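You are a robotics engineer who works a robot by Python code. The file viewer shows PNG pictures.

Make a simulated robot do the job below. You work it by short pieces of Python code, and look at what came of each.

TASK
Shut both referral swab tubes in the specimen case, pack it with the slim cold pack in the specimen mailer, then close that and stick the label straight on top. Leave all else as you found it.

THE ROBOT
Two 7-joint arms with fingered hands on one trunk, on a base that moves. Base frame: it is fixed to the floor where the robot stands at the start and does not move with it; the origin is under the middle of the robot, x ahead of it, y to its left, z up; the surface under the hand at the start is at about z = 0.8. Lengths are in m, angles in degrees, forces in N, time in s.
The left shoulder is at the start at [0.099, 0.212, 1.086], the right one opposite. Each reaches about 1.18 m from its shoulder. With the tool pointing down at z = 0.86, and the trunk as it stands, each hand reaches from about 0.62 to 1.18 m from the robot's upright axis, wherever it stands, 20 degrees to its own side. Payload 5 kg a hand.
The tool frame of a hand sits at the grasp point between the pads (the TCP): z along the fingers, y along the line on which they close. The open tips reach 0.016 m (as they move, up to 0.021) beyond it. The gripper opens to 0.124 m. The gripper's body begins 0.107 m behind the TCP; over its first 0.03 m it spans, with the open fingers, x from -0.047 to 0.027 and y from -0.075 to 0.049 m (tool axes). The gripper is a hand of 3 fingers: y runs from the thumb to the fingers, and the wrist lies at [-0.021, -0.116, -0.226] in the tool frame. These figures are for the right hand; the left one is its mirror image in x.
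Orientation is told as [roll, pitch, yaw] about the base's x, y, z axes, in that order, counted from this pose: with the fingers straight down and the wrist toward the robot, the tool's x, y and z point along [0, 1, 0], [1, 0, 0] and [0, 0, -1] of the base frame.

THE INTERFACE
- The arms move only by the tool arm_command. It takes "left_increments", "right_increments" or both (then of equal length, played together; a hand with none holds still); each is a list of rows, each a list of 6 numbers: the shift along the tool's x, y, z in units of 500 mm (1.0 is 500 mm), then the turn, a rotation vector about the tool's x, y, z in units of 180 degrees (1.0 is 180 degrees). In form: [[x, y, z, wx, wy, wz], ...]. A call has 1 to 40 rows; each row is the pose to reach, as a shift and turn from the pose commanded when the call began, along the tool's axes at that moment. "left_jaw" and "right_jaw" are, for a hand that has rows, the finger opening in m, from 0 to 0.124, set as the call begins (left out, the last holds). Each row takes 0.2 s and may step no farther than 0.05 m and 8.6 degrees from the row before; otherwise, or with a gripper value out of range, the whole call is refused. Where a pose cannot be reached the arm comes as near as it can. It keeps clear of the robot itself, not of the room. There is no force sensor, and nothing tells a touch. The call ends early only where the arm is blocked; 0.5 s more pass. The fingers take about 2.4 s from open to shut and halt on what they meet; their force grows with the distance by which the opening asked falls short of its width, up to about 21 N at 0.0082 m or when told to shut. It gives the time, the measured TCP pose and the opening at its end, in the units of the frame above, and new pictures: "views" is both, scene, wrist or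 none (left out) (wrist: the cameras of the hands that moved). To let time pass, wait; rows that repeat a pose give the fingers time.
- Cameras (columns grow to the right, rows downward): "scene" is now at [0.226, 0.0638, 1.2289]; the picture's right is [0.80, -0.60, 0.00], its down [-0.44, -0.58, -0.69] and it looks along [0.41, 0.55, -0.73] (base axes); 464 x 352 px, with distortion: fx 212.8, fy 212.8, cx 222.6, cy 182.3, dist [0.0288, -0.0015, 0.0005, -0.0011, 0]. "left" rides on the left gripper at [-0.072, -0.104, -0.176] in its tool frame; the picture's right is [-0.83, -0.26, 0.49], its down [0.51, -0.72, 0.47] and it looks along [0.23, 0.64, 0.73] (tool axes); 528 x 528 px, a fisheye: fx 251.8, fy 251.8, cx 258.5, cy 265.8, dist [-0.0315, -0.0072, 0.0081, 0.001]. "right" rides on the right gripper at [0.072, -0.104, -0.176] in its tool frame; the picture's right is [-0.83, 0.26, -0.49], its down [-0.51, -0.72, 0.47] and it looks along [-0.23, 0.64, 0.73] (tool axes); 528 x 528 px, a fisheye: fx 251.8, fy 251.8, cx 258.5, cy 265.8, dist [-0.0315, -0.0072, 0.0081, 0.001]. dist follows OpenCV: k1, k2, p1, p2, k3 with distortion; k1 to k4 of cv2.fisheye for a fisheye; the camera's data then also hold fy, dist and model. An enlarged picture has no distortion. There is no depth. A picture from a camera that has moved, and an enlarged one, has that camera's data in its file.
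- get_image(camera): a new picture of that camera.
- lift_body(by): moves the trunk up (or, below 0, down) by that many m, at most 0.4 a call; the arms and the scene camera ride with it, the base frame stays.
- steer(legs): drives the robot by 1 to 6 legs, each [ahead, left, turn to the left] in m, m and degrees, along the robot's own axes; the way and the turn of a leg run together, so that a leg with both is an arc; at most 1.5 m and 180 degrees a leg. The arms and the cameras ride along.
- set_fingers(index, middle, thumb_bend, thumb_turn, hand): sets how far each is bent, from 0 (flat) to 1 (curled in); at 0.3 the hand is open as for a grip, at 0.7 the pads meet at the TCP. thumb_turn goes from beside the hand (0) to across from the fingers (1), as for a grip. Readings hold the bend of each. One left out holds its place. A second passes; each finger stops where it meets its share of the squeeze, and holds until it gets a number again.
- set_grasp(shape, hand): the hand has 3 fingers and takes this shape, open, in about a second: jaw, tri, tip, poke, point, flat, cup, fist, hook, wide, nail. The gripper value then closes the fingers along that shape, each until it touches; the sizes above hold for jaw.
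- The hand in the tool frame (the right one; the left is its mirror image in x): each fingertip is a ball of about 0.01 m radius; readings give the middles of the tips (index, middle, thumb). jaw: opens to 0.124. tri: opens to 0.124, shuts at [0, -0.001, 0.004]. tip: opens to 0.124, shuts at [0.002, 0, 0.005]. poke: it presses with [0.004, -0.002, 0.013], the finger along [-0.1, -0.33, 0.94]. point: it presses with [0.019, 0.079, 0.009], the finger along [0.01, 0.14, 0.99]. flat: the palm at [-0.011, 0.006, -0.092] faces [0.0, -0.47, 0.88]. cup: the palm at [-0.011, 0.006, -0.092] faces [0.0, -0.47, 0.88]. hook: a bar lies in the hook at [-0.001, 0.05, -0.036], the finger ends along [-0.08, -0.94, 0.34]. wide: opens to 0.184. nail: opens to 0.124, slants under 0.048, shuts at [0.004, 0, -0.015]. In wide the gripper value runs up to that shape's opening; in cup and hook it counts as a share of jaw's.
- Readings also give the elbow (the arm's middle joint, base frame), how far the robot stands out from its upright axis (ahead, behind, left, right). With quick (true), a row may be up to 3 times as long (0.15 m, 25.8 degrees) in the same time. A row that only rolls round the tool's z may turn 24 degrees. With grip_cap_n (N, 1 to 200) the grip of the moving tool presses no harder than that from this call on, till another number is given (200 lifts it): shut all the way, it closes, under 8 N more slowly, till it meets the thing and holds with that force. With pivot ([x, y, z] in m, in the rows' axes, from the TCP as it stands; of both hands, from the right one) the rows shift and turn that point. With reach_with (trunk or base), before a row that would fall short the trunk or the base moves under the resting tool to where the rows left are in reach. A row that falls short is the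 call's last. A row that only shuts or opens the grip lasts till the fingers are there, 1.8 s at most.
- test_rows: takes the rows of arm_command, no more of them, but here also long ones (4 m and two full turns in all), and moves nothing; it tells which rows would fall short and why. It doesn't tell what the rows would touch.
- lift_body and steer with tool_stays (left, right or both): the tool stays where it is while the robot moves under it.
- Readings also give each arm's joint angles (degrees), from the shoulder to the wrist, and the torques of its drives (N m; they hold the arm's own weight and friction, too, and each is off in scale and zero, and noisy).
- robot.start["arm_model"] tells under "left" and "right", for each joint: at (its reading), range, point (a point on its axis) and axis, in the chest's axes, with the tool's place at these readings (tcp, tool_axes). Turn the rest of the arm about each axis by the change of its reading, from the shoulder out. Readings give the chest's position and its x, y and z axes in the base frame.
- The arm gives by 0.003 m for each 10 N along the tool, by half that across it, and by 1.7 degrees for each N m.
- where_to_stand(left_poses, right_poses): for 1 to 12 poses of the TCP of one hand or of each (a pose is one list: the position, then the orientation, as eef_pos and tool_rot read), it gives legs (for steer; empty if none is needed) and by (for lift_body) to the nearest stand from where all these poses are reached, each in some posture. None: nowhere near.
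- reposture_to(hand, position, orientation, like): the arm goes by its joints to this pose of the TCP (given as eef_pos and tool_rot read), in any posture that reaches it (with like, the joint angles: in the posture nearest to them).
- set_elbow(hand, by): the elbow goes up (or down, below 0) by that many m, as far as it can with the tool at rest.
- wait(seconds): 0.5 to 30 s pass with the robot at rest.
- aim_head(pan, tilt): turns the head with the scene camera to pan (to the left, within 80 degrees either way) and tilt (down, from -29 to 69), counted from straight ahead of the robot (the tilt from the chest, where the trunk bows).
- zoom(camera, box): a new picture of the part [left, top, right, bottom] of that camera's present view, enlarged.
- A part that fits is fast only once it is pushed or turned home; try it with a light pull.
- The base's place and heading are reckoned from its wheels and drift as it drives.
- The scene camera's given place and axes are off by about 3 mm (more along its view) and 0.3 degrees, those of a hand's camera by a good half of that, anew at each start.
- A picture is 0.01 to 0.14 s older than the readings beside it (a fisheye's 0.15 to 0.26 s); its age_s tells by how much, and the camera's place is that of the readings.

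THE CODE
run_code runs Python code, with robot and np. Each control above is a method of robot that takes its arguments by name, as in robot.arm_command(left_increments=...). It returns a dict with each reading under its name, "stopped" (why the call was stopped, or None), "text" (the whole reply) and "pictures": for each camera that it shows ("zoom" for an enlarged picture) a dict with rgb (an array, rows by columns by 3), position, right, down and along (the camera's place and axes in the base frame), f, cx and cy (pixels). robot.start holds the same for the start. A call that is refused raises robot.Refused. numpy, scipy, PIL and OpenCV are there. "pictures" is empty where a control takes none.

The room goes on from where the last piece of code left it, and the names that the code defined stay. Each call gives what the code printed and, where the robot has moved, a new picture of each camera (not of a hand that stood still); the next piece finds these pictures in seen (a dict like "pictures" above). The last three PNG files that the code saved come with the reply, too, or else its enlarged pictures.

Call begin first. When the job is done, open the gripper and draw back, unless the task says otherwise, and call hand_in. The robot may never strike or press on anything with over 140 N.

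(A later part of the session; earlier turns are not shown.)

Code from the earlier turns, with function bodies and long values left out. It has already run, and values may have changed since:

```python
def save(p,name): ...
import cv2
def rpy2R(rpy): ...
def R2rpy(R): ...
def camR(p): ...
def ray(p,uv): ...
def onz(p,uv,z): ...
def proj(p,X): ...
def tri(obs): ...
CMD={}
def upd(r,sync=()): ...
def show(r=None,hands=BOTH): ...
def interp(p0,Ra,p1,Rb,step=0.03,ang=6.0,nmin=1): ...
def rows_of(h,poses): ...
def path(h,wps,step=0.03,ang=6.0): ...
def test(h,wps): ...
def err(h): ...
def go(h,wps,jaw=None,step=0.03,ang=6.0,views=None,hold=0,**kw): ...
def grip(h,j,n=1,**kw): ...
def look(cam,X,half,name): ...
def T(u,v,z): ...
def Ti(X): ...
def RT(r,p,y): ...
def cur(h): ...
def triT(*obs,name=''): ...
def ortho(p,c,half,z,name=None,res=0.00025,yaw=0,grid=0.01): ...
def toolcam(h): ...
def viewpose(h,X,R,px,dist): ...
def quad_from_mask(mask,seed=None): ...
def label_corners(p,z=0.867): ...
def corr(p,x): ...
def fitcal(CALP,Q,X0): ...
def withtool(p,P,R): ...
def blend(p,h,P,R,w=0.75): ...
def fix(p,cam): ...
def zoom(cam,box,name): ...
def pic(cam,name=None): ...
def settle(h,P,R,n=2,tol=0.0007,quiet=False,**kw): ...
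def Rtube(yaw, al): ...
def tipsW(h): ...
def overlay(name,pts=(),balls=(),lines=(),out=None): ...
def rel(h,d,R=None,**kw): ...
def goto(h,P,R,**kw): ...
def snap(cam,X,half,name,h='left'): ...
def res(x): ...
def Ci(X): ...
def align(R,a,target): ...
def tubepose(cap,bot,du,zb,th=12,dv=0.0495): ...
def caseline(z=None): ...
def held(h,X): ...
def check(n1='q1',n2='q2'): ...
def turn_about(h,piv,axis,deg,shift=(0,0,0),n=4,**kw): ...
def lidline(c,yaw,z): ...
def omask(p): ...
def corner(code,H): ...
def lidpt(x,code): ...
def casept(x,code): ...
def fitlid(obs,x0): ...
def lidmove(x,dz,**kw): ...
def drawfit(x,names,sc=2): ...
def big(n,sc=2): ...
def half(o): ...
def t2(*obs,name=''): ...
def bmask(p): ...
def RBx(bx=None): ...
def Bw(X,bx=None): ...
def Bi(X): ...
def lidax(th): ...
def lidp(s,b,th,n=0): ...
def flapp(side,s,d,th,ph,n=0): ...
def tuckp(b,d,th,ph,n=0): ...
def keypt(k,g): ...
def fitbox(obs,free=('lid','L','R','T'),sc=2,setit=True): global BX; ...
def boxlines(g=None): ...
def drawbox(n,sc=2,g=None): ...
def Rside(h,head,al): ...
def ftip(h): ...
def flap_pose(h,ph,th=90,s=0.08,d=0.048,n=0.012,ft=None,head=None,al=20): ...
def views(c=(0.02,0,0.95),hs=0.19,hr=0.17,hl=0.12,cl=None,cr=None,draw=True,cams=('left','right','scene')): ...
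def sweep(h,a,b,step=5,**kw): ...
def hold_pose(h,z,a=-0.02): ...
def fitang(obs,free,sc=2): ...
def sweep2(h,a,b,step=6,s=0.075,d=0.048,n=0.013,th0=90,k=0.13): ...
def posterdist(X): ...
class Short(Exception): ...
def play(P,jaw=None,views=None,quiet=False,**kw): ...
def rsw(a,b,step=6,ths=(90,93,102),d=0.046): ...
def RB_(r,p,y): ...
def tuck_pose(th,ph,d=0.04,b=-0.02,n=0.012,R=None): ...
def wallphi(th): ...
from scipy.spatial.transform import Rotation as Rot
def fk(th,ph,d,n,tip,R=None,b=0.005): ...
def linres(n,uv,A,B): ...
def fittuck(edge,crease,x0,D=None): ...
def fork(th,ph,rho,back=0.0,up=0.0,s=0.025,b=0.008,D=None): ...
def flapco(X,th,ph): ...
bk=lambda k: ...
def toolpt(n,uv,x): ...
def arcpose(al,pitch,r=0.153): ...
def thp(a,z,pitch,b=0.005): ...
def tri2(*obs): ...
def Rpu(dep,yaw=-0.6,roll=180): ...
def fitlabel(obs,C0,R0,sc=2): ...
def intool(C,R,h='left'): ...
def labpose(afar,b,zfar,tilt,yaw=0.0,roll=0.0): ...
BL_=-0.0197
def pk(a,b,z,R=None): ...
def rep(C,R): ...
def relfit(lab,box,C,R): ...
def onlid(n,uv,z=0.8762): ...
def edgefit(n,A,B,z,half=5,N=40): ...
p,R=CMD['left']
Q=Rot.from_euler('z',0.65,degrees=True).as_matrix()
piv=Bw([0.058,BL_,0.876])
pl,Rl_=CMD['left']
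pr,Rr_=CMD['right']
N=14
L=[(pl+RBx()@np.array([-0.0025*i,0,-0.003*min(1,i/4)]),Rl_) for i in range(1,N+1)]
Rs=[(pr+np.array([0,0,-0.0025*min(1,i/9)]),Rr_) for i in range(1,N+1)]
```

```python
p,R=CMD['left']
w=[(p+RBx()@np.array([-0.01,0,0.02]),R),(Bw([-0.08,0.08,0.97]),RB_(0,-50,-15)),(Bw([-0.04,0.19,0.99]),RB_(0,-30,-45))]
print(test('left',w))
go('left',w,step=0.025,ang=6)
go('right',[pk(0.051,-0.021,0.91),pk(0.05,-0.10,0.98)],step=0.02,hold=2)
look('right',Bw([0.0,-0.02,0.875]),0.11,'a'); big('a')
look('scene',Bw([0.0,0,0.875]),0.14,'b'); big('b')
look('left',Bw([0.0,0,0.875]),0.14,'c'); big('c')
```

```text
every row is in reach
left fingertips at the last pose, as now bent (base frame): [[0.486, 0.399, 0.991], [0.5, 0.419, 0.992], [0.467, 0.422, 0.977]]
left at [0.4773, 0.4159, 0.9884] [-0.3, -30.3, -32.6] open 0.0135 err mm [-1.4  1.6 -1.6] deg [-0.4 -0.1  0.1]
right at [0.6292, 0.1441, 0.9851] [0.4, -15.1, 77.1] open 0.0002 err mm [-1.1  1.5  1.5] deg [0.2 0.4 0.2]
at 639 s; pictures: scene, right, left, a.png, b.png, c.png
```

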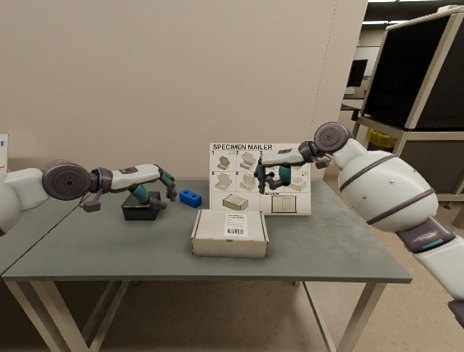

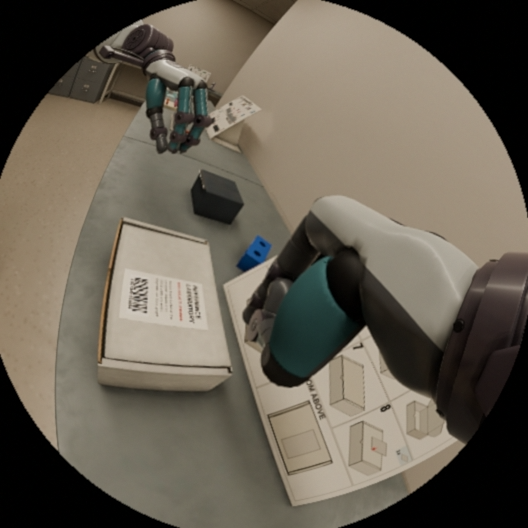

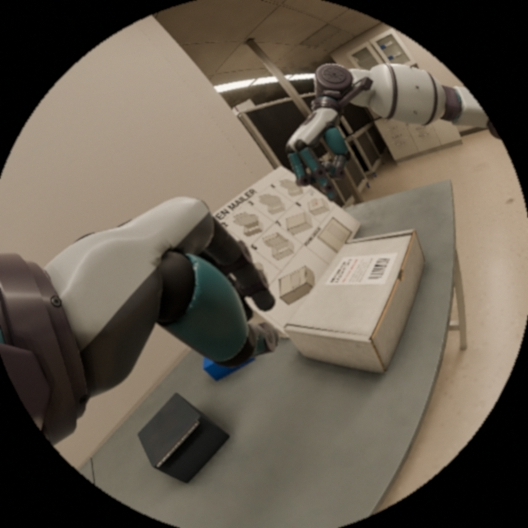

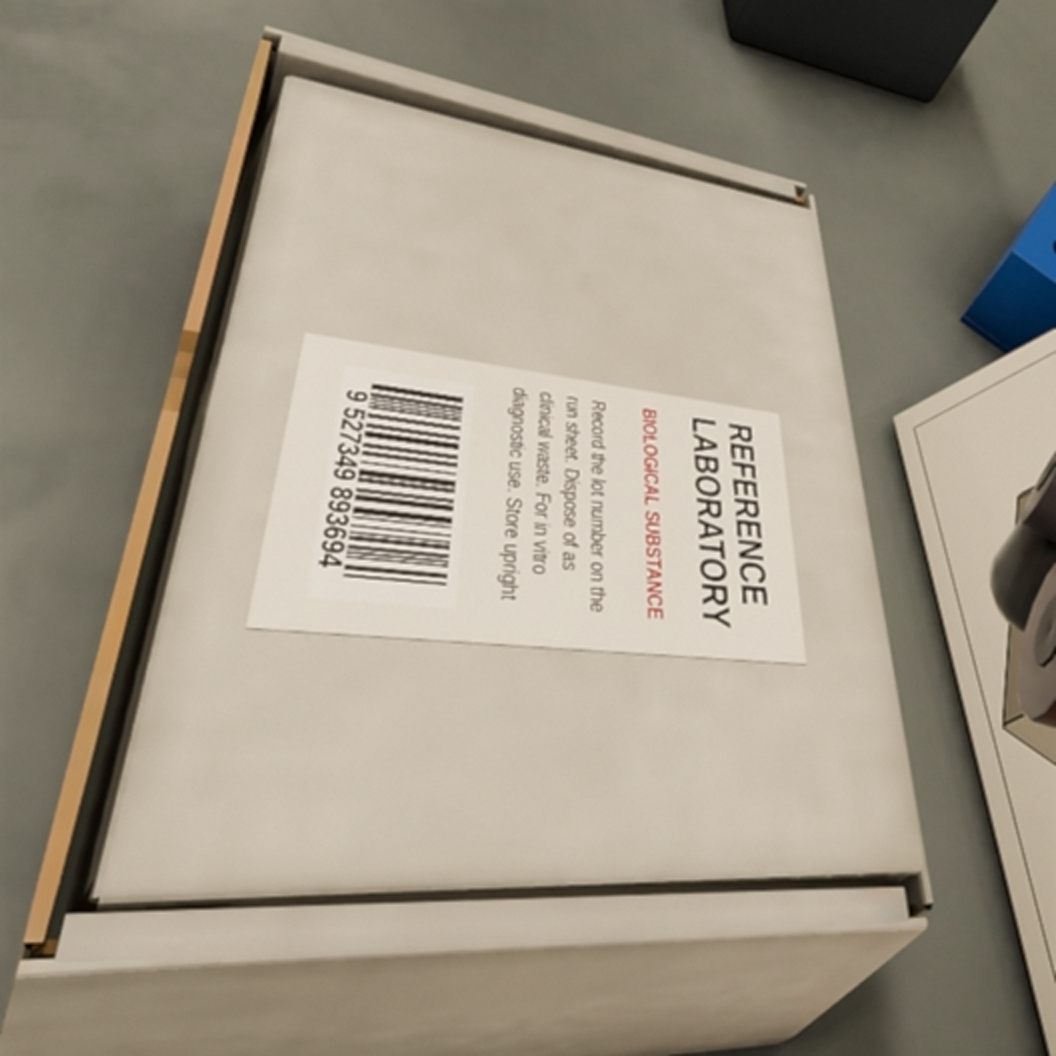

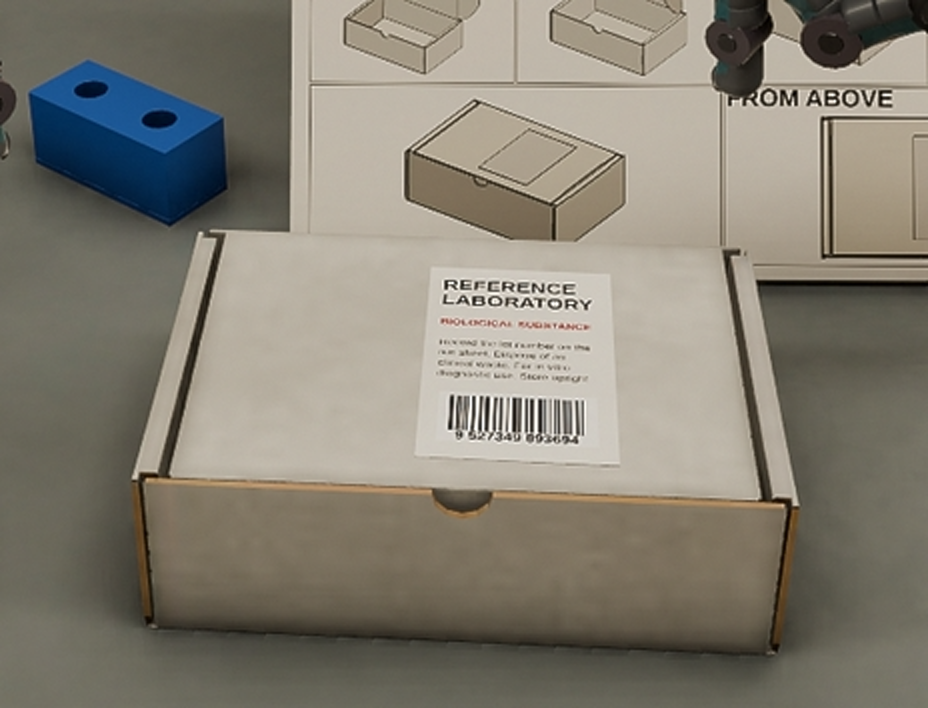

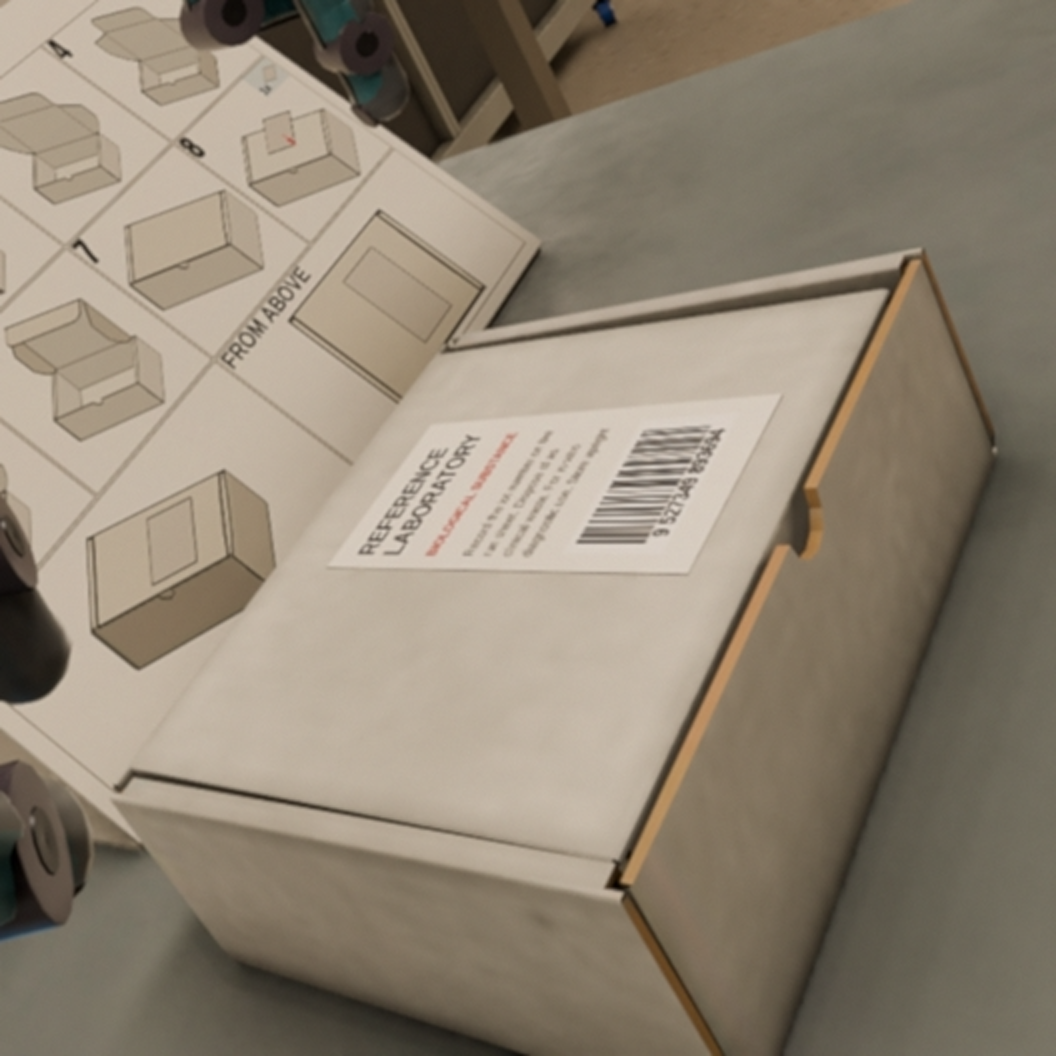

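```python
Hh=cv2.getPerspectiveTransform(np.float32([(286,76),(96,898),(921,872),(812,207)]),np.float32([(-0.0735,0.1095),(-0.0735,-0.1095),(0.0785,-0.1095),(0.0785,0.1095)]))
Lq=cv2.perspectiveTransform(np.float32([[(305,333),(246,628),(806,664),(779,414)]]),Hh)[0]
print(Lq.round(4),'centre',Lq.mean(0).round(4))
d=(Lq[2]+Lq[3]-Lq[0]-Lq[1]); e=(Lq[0]+Lq[3]-Lq[1]-Lq[2]); print('yaw long',np.degrees(np.arctan2(d[1],d[0])),'yaw short',np.degrees(np.arctan2(-e[0],e[1])))
for k,o in dict(NL=(('a',(305,333)),('b',(414,456)),('c',(689,573))),NR=(('a',(246,628)),('b',(621,464)),('c',(783,394))),FR=(('a',(806,664)),('b',(611,274)),('c',(430,424))),FL=(('a',(779,414)),('b',(431,267)),('c',(329,567))),
                lidFL=(('a',(286,76)),('c',(617,861))),lidFR=(('a',(96,898)),('c',(888,290)))).items():
    X=t2(*o,name=k); print('   box frame',Bi(T(*X)).round(4))
```

```text
[[-0.0584  0.0196]
 [-0.0594 -0.0582]
 [ 0.0569 -0.0591]
 [ 0.0578  0.018 ]] centre [-0.0008 -0.0199]
yaw long -0.60490376 yaw short -0.7093509
NL [0.5468 0.1021 0.8699] [0.0012, 0.0006, 0.0007]
   box frame [-0.0554  0.0197  0.8699]
NR [0.5418 0.0259 0.8699] [0.0012, 0.0007, 0.0007]
   box frame [-0.056  -0.0567  0.8699]
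FR [0.6556 0.0179 0.8735] [0.0013, 0.0014, 0.0]
   box frame [ 0.0581 -0.0581  0.8735]
FL [0.6605 0.0938 0.8733] [0.0016, 0.0008, 0.0007]
   box frame [0.0585 0.018  0.8733]
lidFL [0.5374 0.1924 0.8688] [0.0006, 0.0006]
   box frame [-0.07    0.1092  0.8688]
lidFR [ 0.5253 -0.0223  0.8686] [0.0011, 0.0011]
   box frame [-0.0697 -0.1058  0.8686]
at 639 s; pictures: none, as the robot has not moved
```

```python
def ztouch(a): return 0.8862+(a-0.048)*np.tan(np.radians(2.1))
def press(a,b,depth=0.0045,hold=3,first=False):
    z=ztouch(a)
    go('right',[pk(a,b,z+0.007)],step=0.025,quiet=True)
    go('right',[pk(a,b,z+0.001),pk(a,b,z-depth)],step=0.003,hold=hold,quiet=True)
    print((a,round(b,3)),'tip',Bi(tipsW('right')[0]).round(4),'err mm',(err('right')[0]*1000).round(1))
    go('right',[pk(a,b,z+0.007)],step=0.006,quiet=True)
go('right',[pk(0.0,BL_,0.92)],step=0.025,quiet=True)
press(0.001,BL_+0.001)
for a,b in [(0.046,0),(0.046,0.028),(0.046,-0.028)]: press(a+0.001,BL_+b+0.001)
look('right',Bw([0.0,-0.02,0.875]),0.13,'a'); big('a')
look('left',Bw([0.0,0,0.875]),0.14,'c'); big('c')
```

```text
(0.001, -0.019) tip [-0.0037 -0.0207  0.8828] err mm [-3.3  0.5  2.5]
(0.047, -0.019) tip [ 0.0449 -0.0193  0.8839] err mm [-1.8  1.9  1.9]
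(0.047, 0.009) tip [0.0421 0.0076 0.8852] err mm [-3.   1.9  2.5]
(0.047, -0.047) tip [ 0.0417 -0.0491  0.8835] err mm [-2.6  1.   2. ]
at 654 s; pictures: scene, right, a.png, c.png
```

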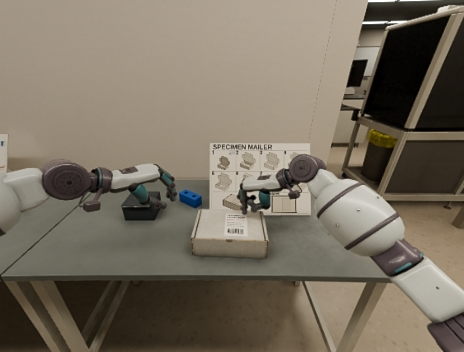

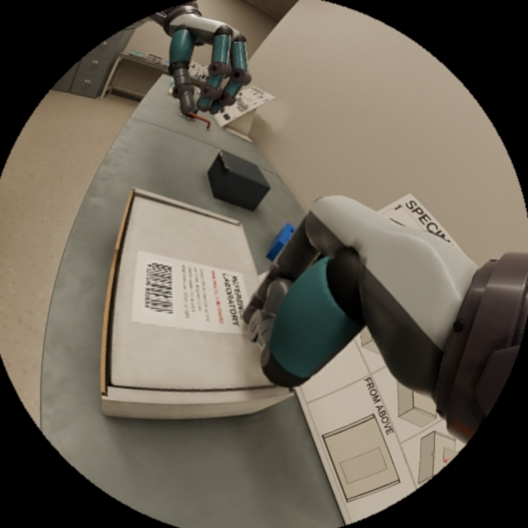

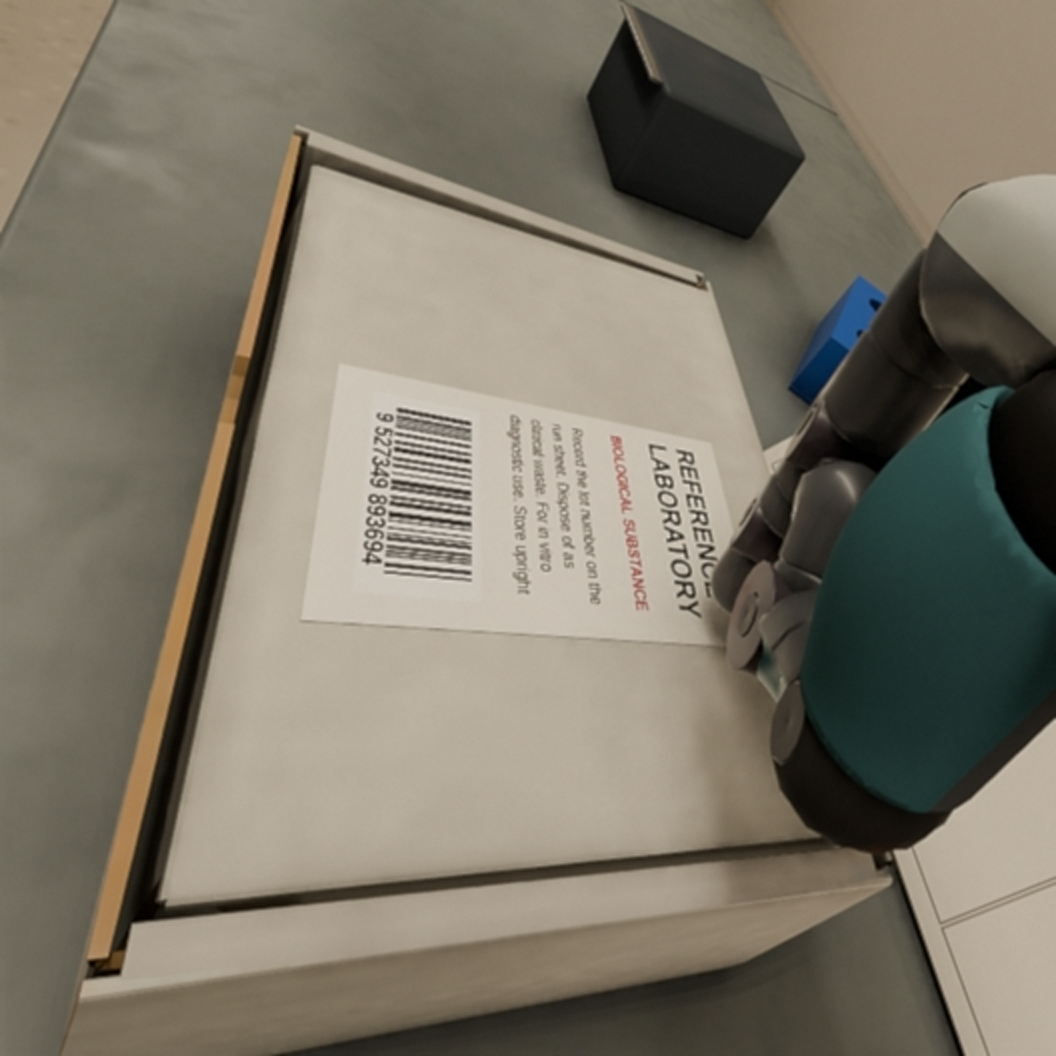

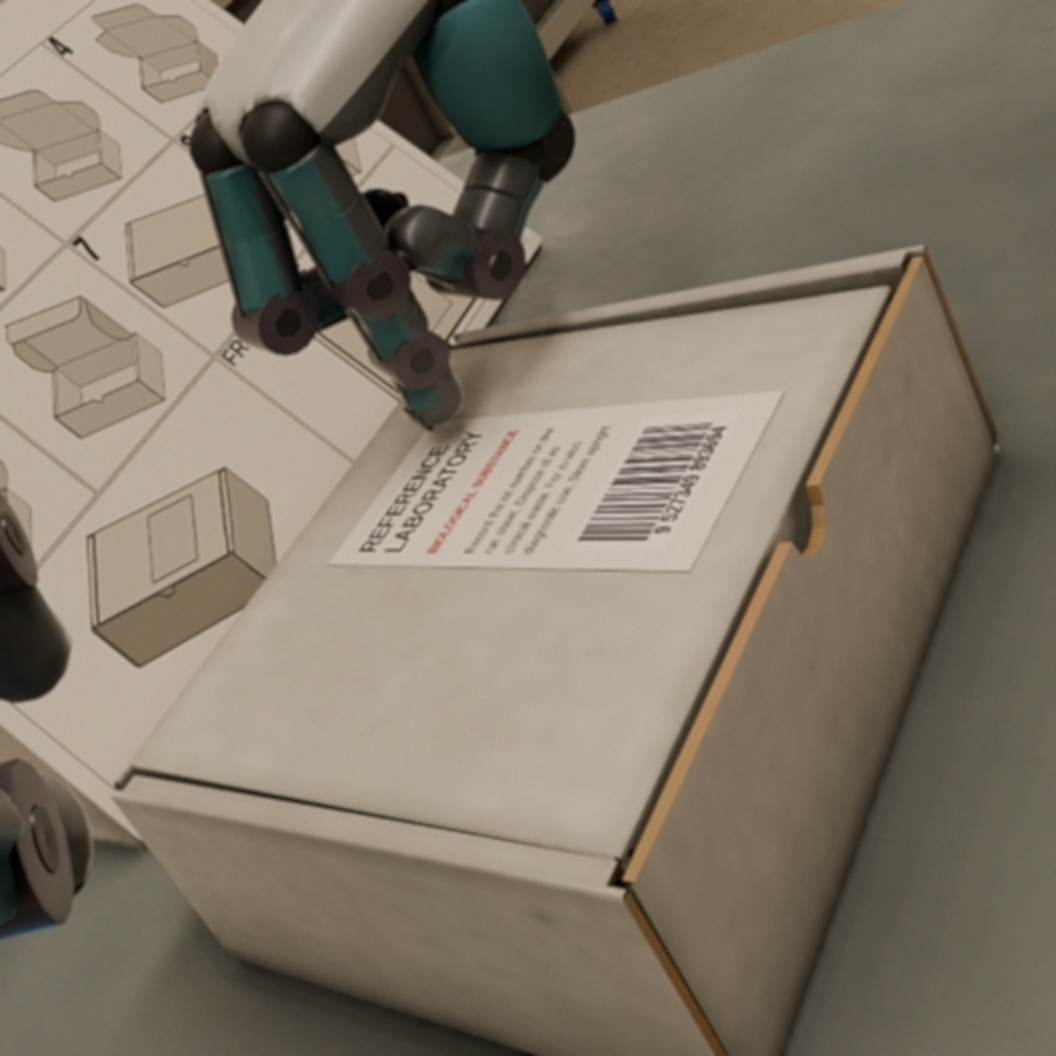

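```python
pts=[(0.047,-0.028),(0.047,0),(0.047,0.028),(0.016,0.028),(0.016,0),(0.016,-0.028),(-0.016,-0.028),(-0.016,0),(-0.016,0.028),(-0.046,0.028),(-0.046,0),(-0.046,-0.028),(0,0)]
print(test('right',[pk(a+0.004,BL_+b+0.001,0.885) for a,b in pts]))
for a,b in pts[:6]: press(a+0.004,BL_+b+0.001,depth=0.007)
look('left',Bw([0.0,0,0.875]),0.14,'c'); big('c')
```

```text
every row is in reach
right fingertips at the last pose, as now bent (base frame): [[0.563, 0.216, 0.886], [0.575, 0.192, 0.943], [0.554, 0.198, 0.936]]
(0.051000000000000004, -0.047) tip [ 0.0479 -0.0506  0.8851] err mm [-0.7  0.8  6.1]
(0.051000000000000004, -0.019) tip [ 0.0468 -0.0222  0.8842] err mm [-1.8  1.   5.2]
(0.051000000000000004, 0.009) tip [0.0452 0.0071 0.8845] err mm [-2.4  2.   5.3]
(0.02, 0.009) tip [0.0146 0.007  0.8828] err mm [-2.   2.   4.7]
(0.02, -0.019) tip [ 0.0167 -0.0219  0.8832] err mm [-1.6  0.3  4.7]
(0.02, -0.047) tip [ 0.0174 -0.048   0.8843] err mm [-0.4  1.6  5.5]
at 676 s; pictures: scene, right, c.png
```

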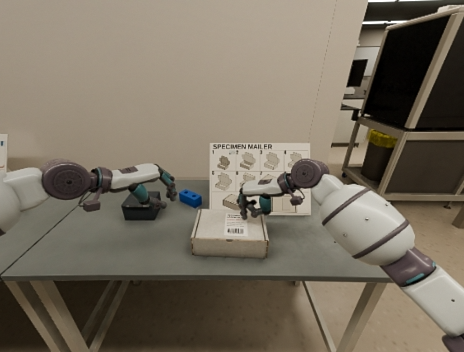

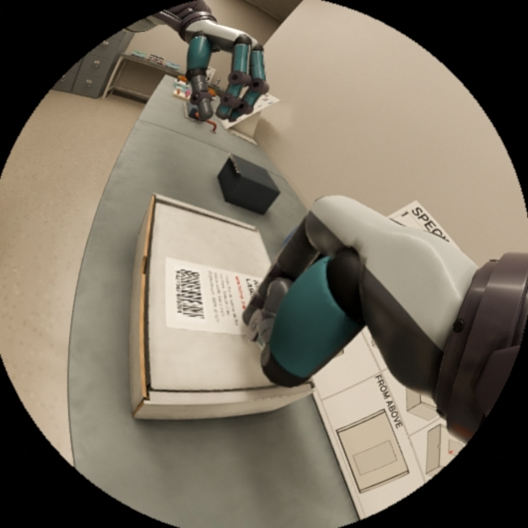

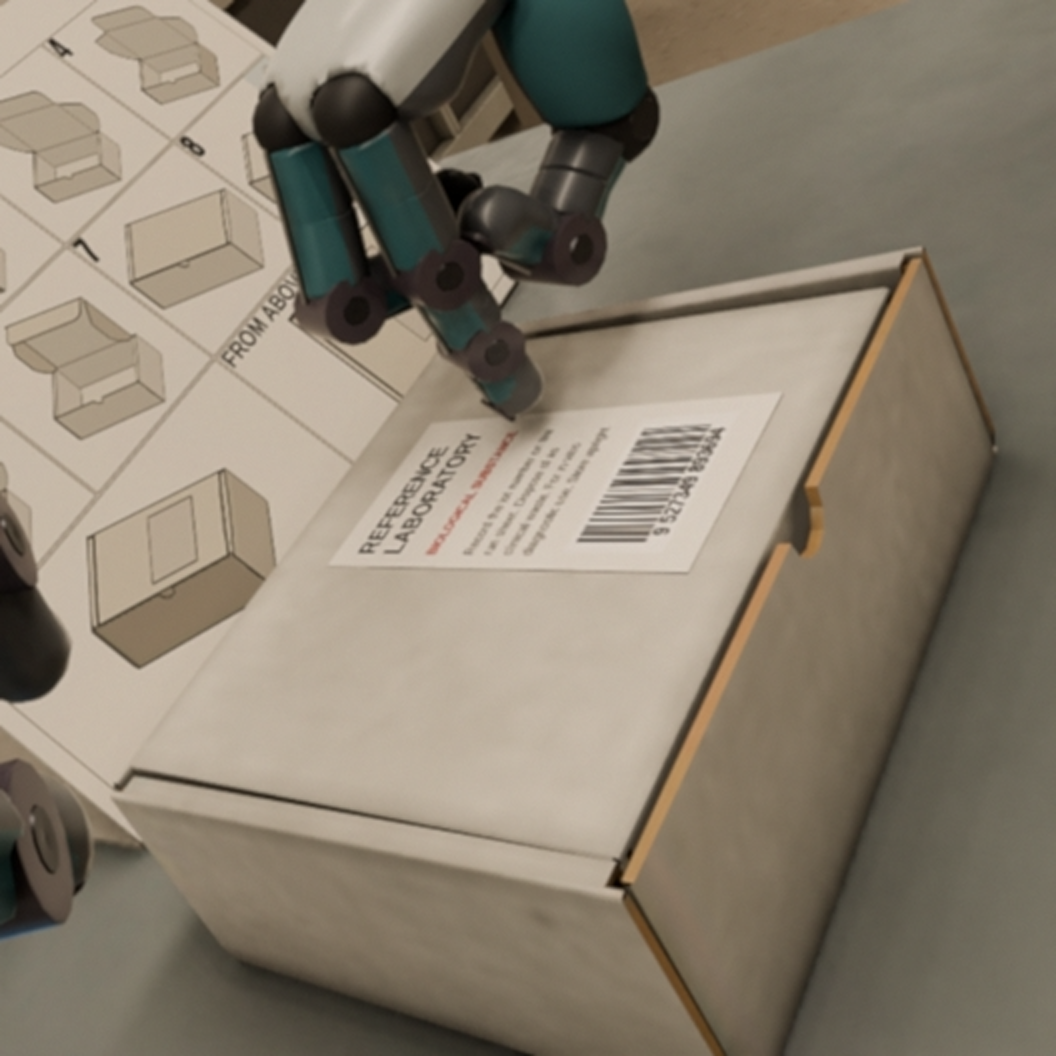

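```python
for a,b in pts[6:]: press(a+0.004,BL_+b+0.001,depth=0.0065)
look('left',Bw([0.0,0,0.875]),0.14,'c'); big('c')
```

```text
(-0.012, -0.047) tip [-0.0157 -0.051   0.8829] err mm [-1.5 -0.2  5.6]
(-0.012, -0.019) tip [-0.0142 -0.0221  0.8827] err mm [-0.8 -0.4  4.7]
(-0.012, 0.009) tip [-0.0181  0.007   0.8825] err mm [-2.9  0.9  4.7]
(-0.041999999999999996, 0.009) tip [-0.0461  0.0062  0.8803] err mm [-2.3  0.   4.5]
(-0.041999999999999996, -0.019) tip [-0.0464 -0.0216  0.8802] err mm [-1.4  0.6  4.4]
(-0.041999999999999996, -0.047) tip [-0.0466 -0.0509  0.8813] err mm [-2.2 -0.5  4.8]
(0.004, -0.019) tip [ 0.0006 -0.0211  0.884 ] err mm [-2.2  1.3  5.2]
at 704 s; pictures: scene, right, c.png
```

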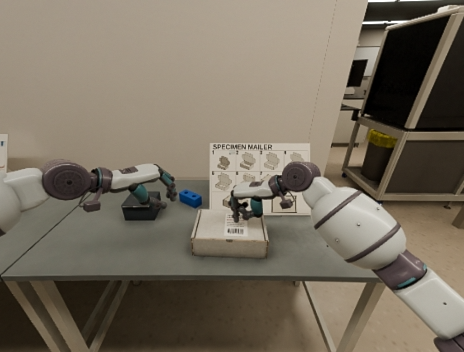

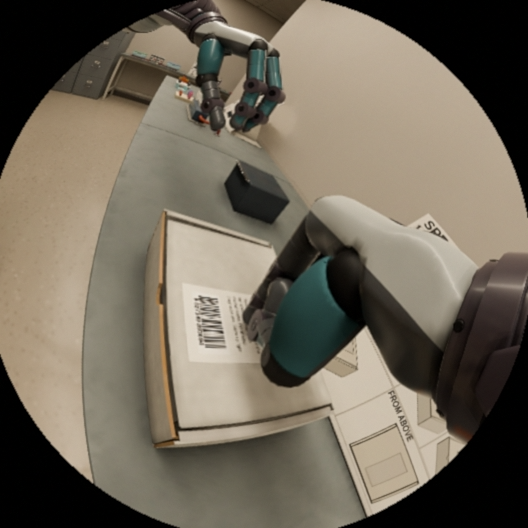

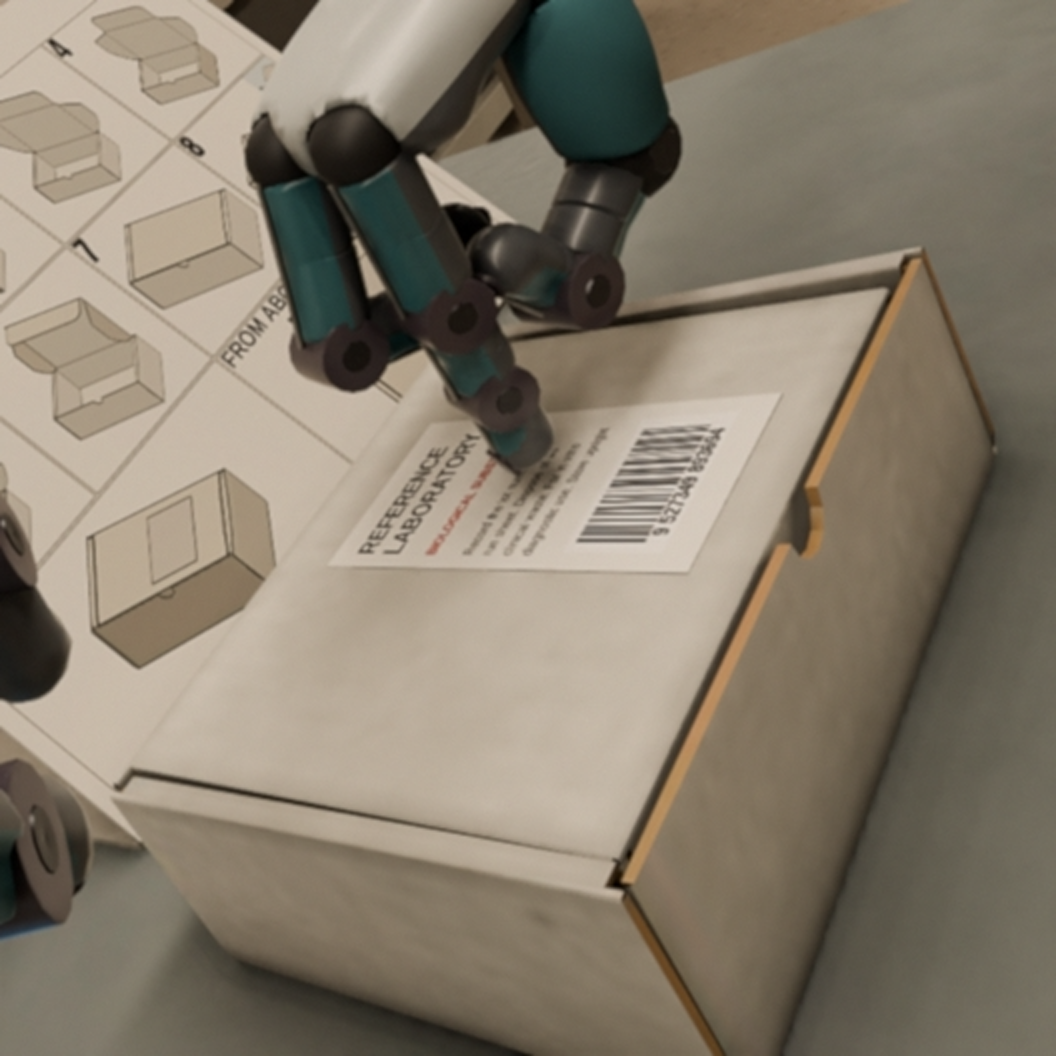

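```python
Rs_=RB_(0,-50,-80)
FTl=np.array([0.004,0.0125,0.005])
def lp(b,z): return Bw([0.0,b,z])-Rs_@FTl,Rs_
w=[lp(0.19,0.94),lp(0.15,0.86),lp(0.1315,0.86)]
print(test('left',w))
go('left',w[:2],jaw=0.005,step=0.02,ang=6,quiet=True)
go('left',w[2:],step=0.005,hold=1); show()
print([Bi(X).round(4) for X in tipsW('left')])
look('scene',Bw([0.0,0,0.875]),0.14,'b'); big('b')
```

```text
every row is in reach
left fingertips at the last pose, as now bent (base frame): [[0.518, 0.36, 0.86], [0.541, 0.368, 0.861], [0.518, 0.384, 0.837]]
left at [0.5219, 0.3755, 0.852] [-0.1, -50.1, -67.8] open 0.004 err mm [-0.1  0.5 -1.6] deg [-0.1  0.  -0.1]
t 707.6 stopped None base [-0.2381, 0.0411, 15.6]
  left [0.5219, 0.3755, 0.852] [-0.1, -50.1, -67.8] open 0.004 J [79.7, 38.6, -45.9, 71.9, 141.2, -63.5, -86.4] elb [0.0037, 0.6202, 0.914]
  right [0.5666, 0.2142, 0.898] [0.4, -15.2, 77.1] open 0.0002 J [83.0, 31.9, -39.3, 94.0, 75.1, -66.4, -22.0] elb [0.2891, -0.2708, 0.915]
[array([-0.0129,  0.1298,  0.8582]), array([0.0106, 0.135 , 0.8576]), array([-0.0076,  0.1477,  0.8396])]
at 708 s; pictures: scene, left, b.png
```

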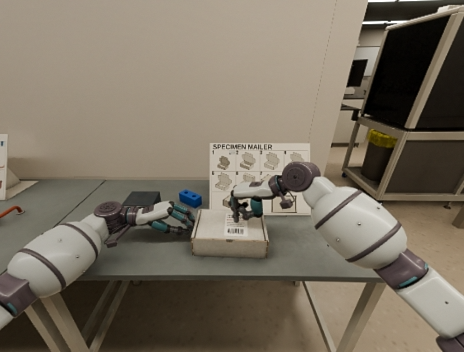

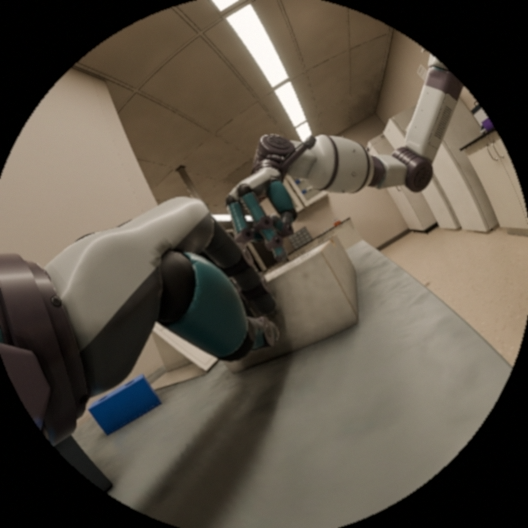

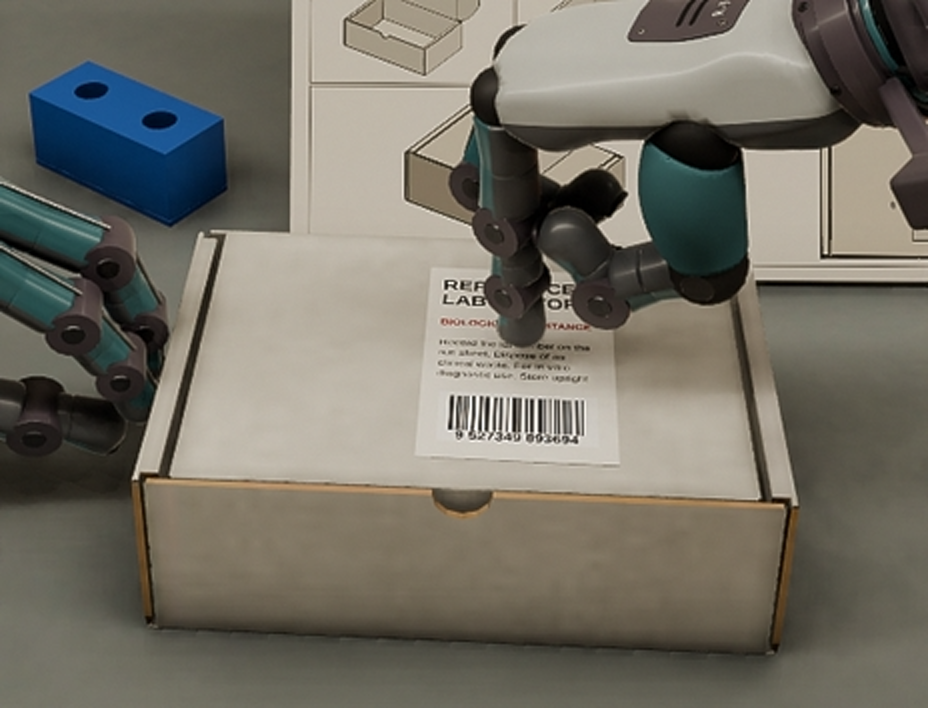

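```python
z=ztouch(-0.003)
go('right',[pk(-0.001,BL_,z+0.001),pk(-0.001,BL_,z-0.004)],step=0.003,hold=1,quiet=True); print(Bi(tipsW('right')[0]),err('right')[0])
go('right',[pk(-0.001,BL_+0.012,z-0.004)],step=0.002,hold=1,quiet=True); print(Bi(tipsW('right')[0]),err('right')[0])
go('right',[pk(-0.001,BL_+0.012,z+0.012)],step=0.005,quiet=True)
go('right',[pk(0.05,-0.10,0.98)],step=0.025,hold=2)
look('right',Bw([0.0,-0.02,0.875]),0.11,'a'); big('a')
look('scene',Bw([0.0,0,0.875]),0.14,'b'); big('b')
```

```text
[-0.0041 -0.0237  0.8833] [-0.0016 -0.0002  0.0022]
[-0.0059 -0.0106  0.8816] [-0.0024  0.0009  0.0018]
right at [0.6305, 0.1431, 0.9833] [0.4, -15.1, 77.1] open 0.0002 err mm [ 0.2  0.5 -0.3] deg [0.2 0.4 0.2]
at 714 s; pictures: scene, right, a.png, b.png
```

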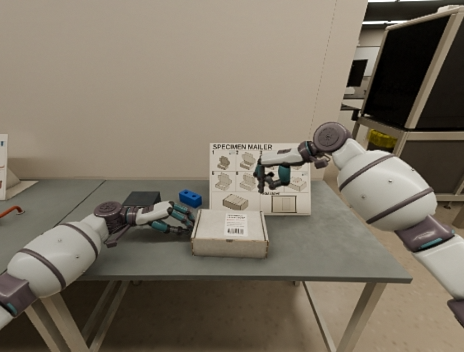

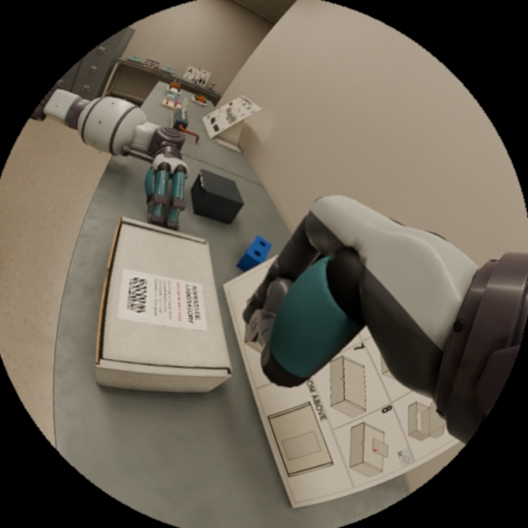

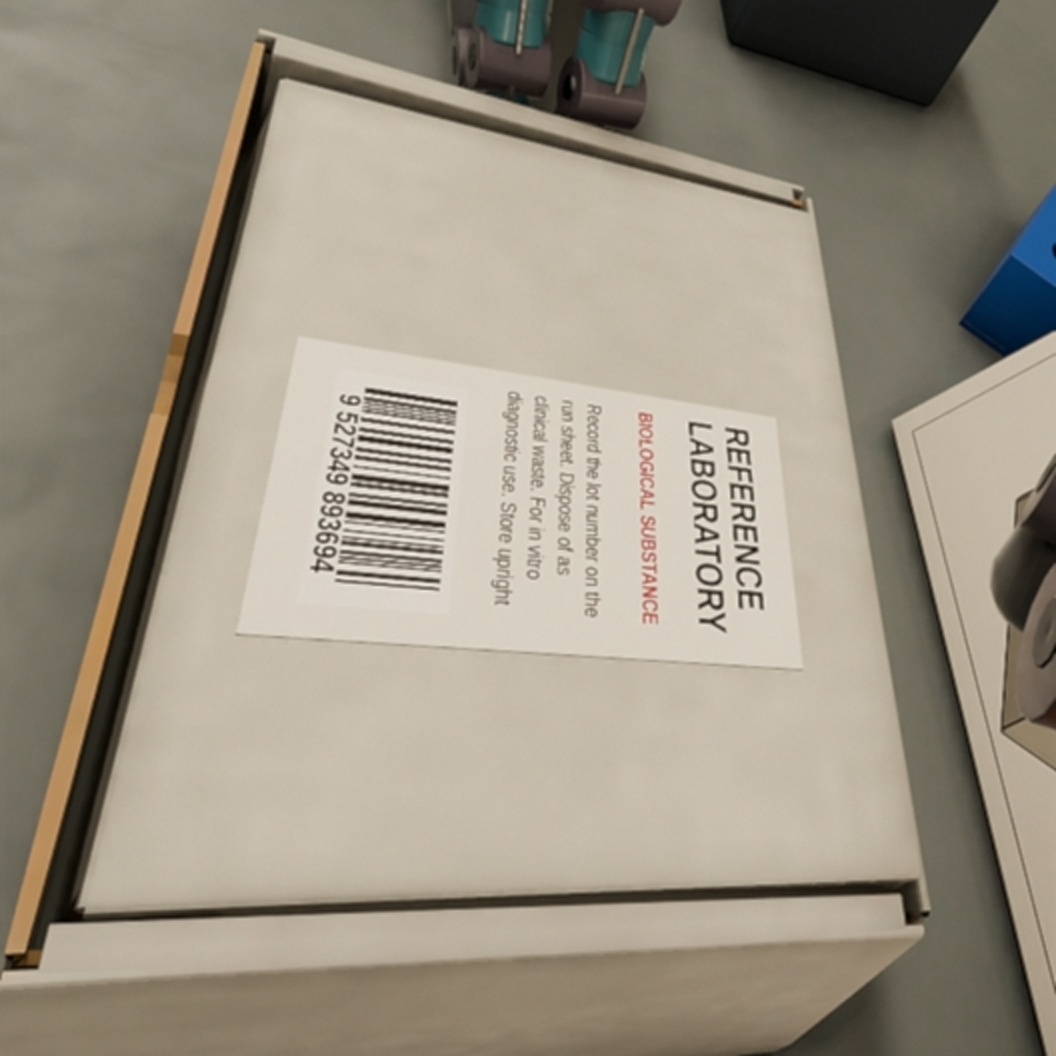

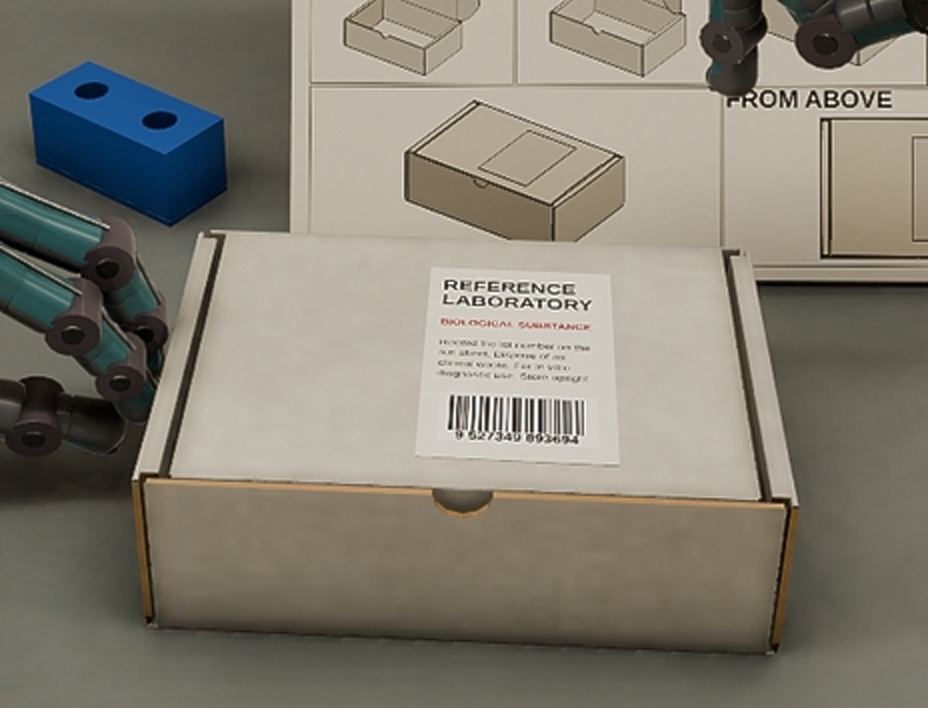

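```python
z=ztouch(-0.003)
go('right',[pk(-0.001,BL_-0.012,0.92),pk(-0.001,BL_-0.012,z+0.006)],step=0.025,quiet=True)
go('right',[pk(-0.001,BL_-0.012,z-0.0065)],step=0.003,hold=1,quiet=True); print(Bi(tipsW('right')[0]),err('right')[0])
go('right',[pk(-0.001,BL_+0.008,z-0.0065)],step=0.002,hold=1,quiet=True); print(Bi(tipsW('right')[0]),err('right')[0])
go('right',[pk(-0.001,BL_+0.006,z+0.012)],step=0.005,quiet=True)
go('right',[pk(0.05,-0.10,0.98)],step=0.025,hold=2)
look('right',Bw([0.0,-0.02,0.875]),0.11,'a'); big('a')
look('scene',Bw([0.0,0,0.875]),0.14,'b'); big('b')
```

```text
[-0.0042 -0.0349  0.8839] [-0.0016 -0.0001  0.0054]
[-0.0077 -0.0188  0.8845] [-0.0023  0.0006  0.0061]
right at [0.6308, 0.1403, 0.9842] [0.4, -15.1, 77.1] open 0.0002 err mm [ 0.5 -2.3  0.6] deg [0.2 0.4 0.2]
at 723 s; pictures: scene, right, a.png, b.png
```

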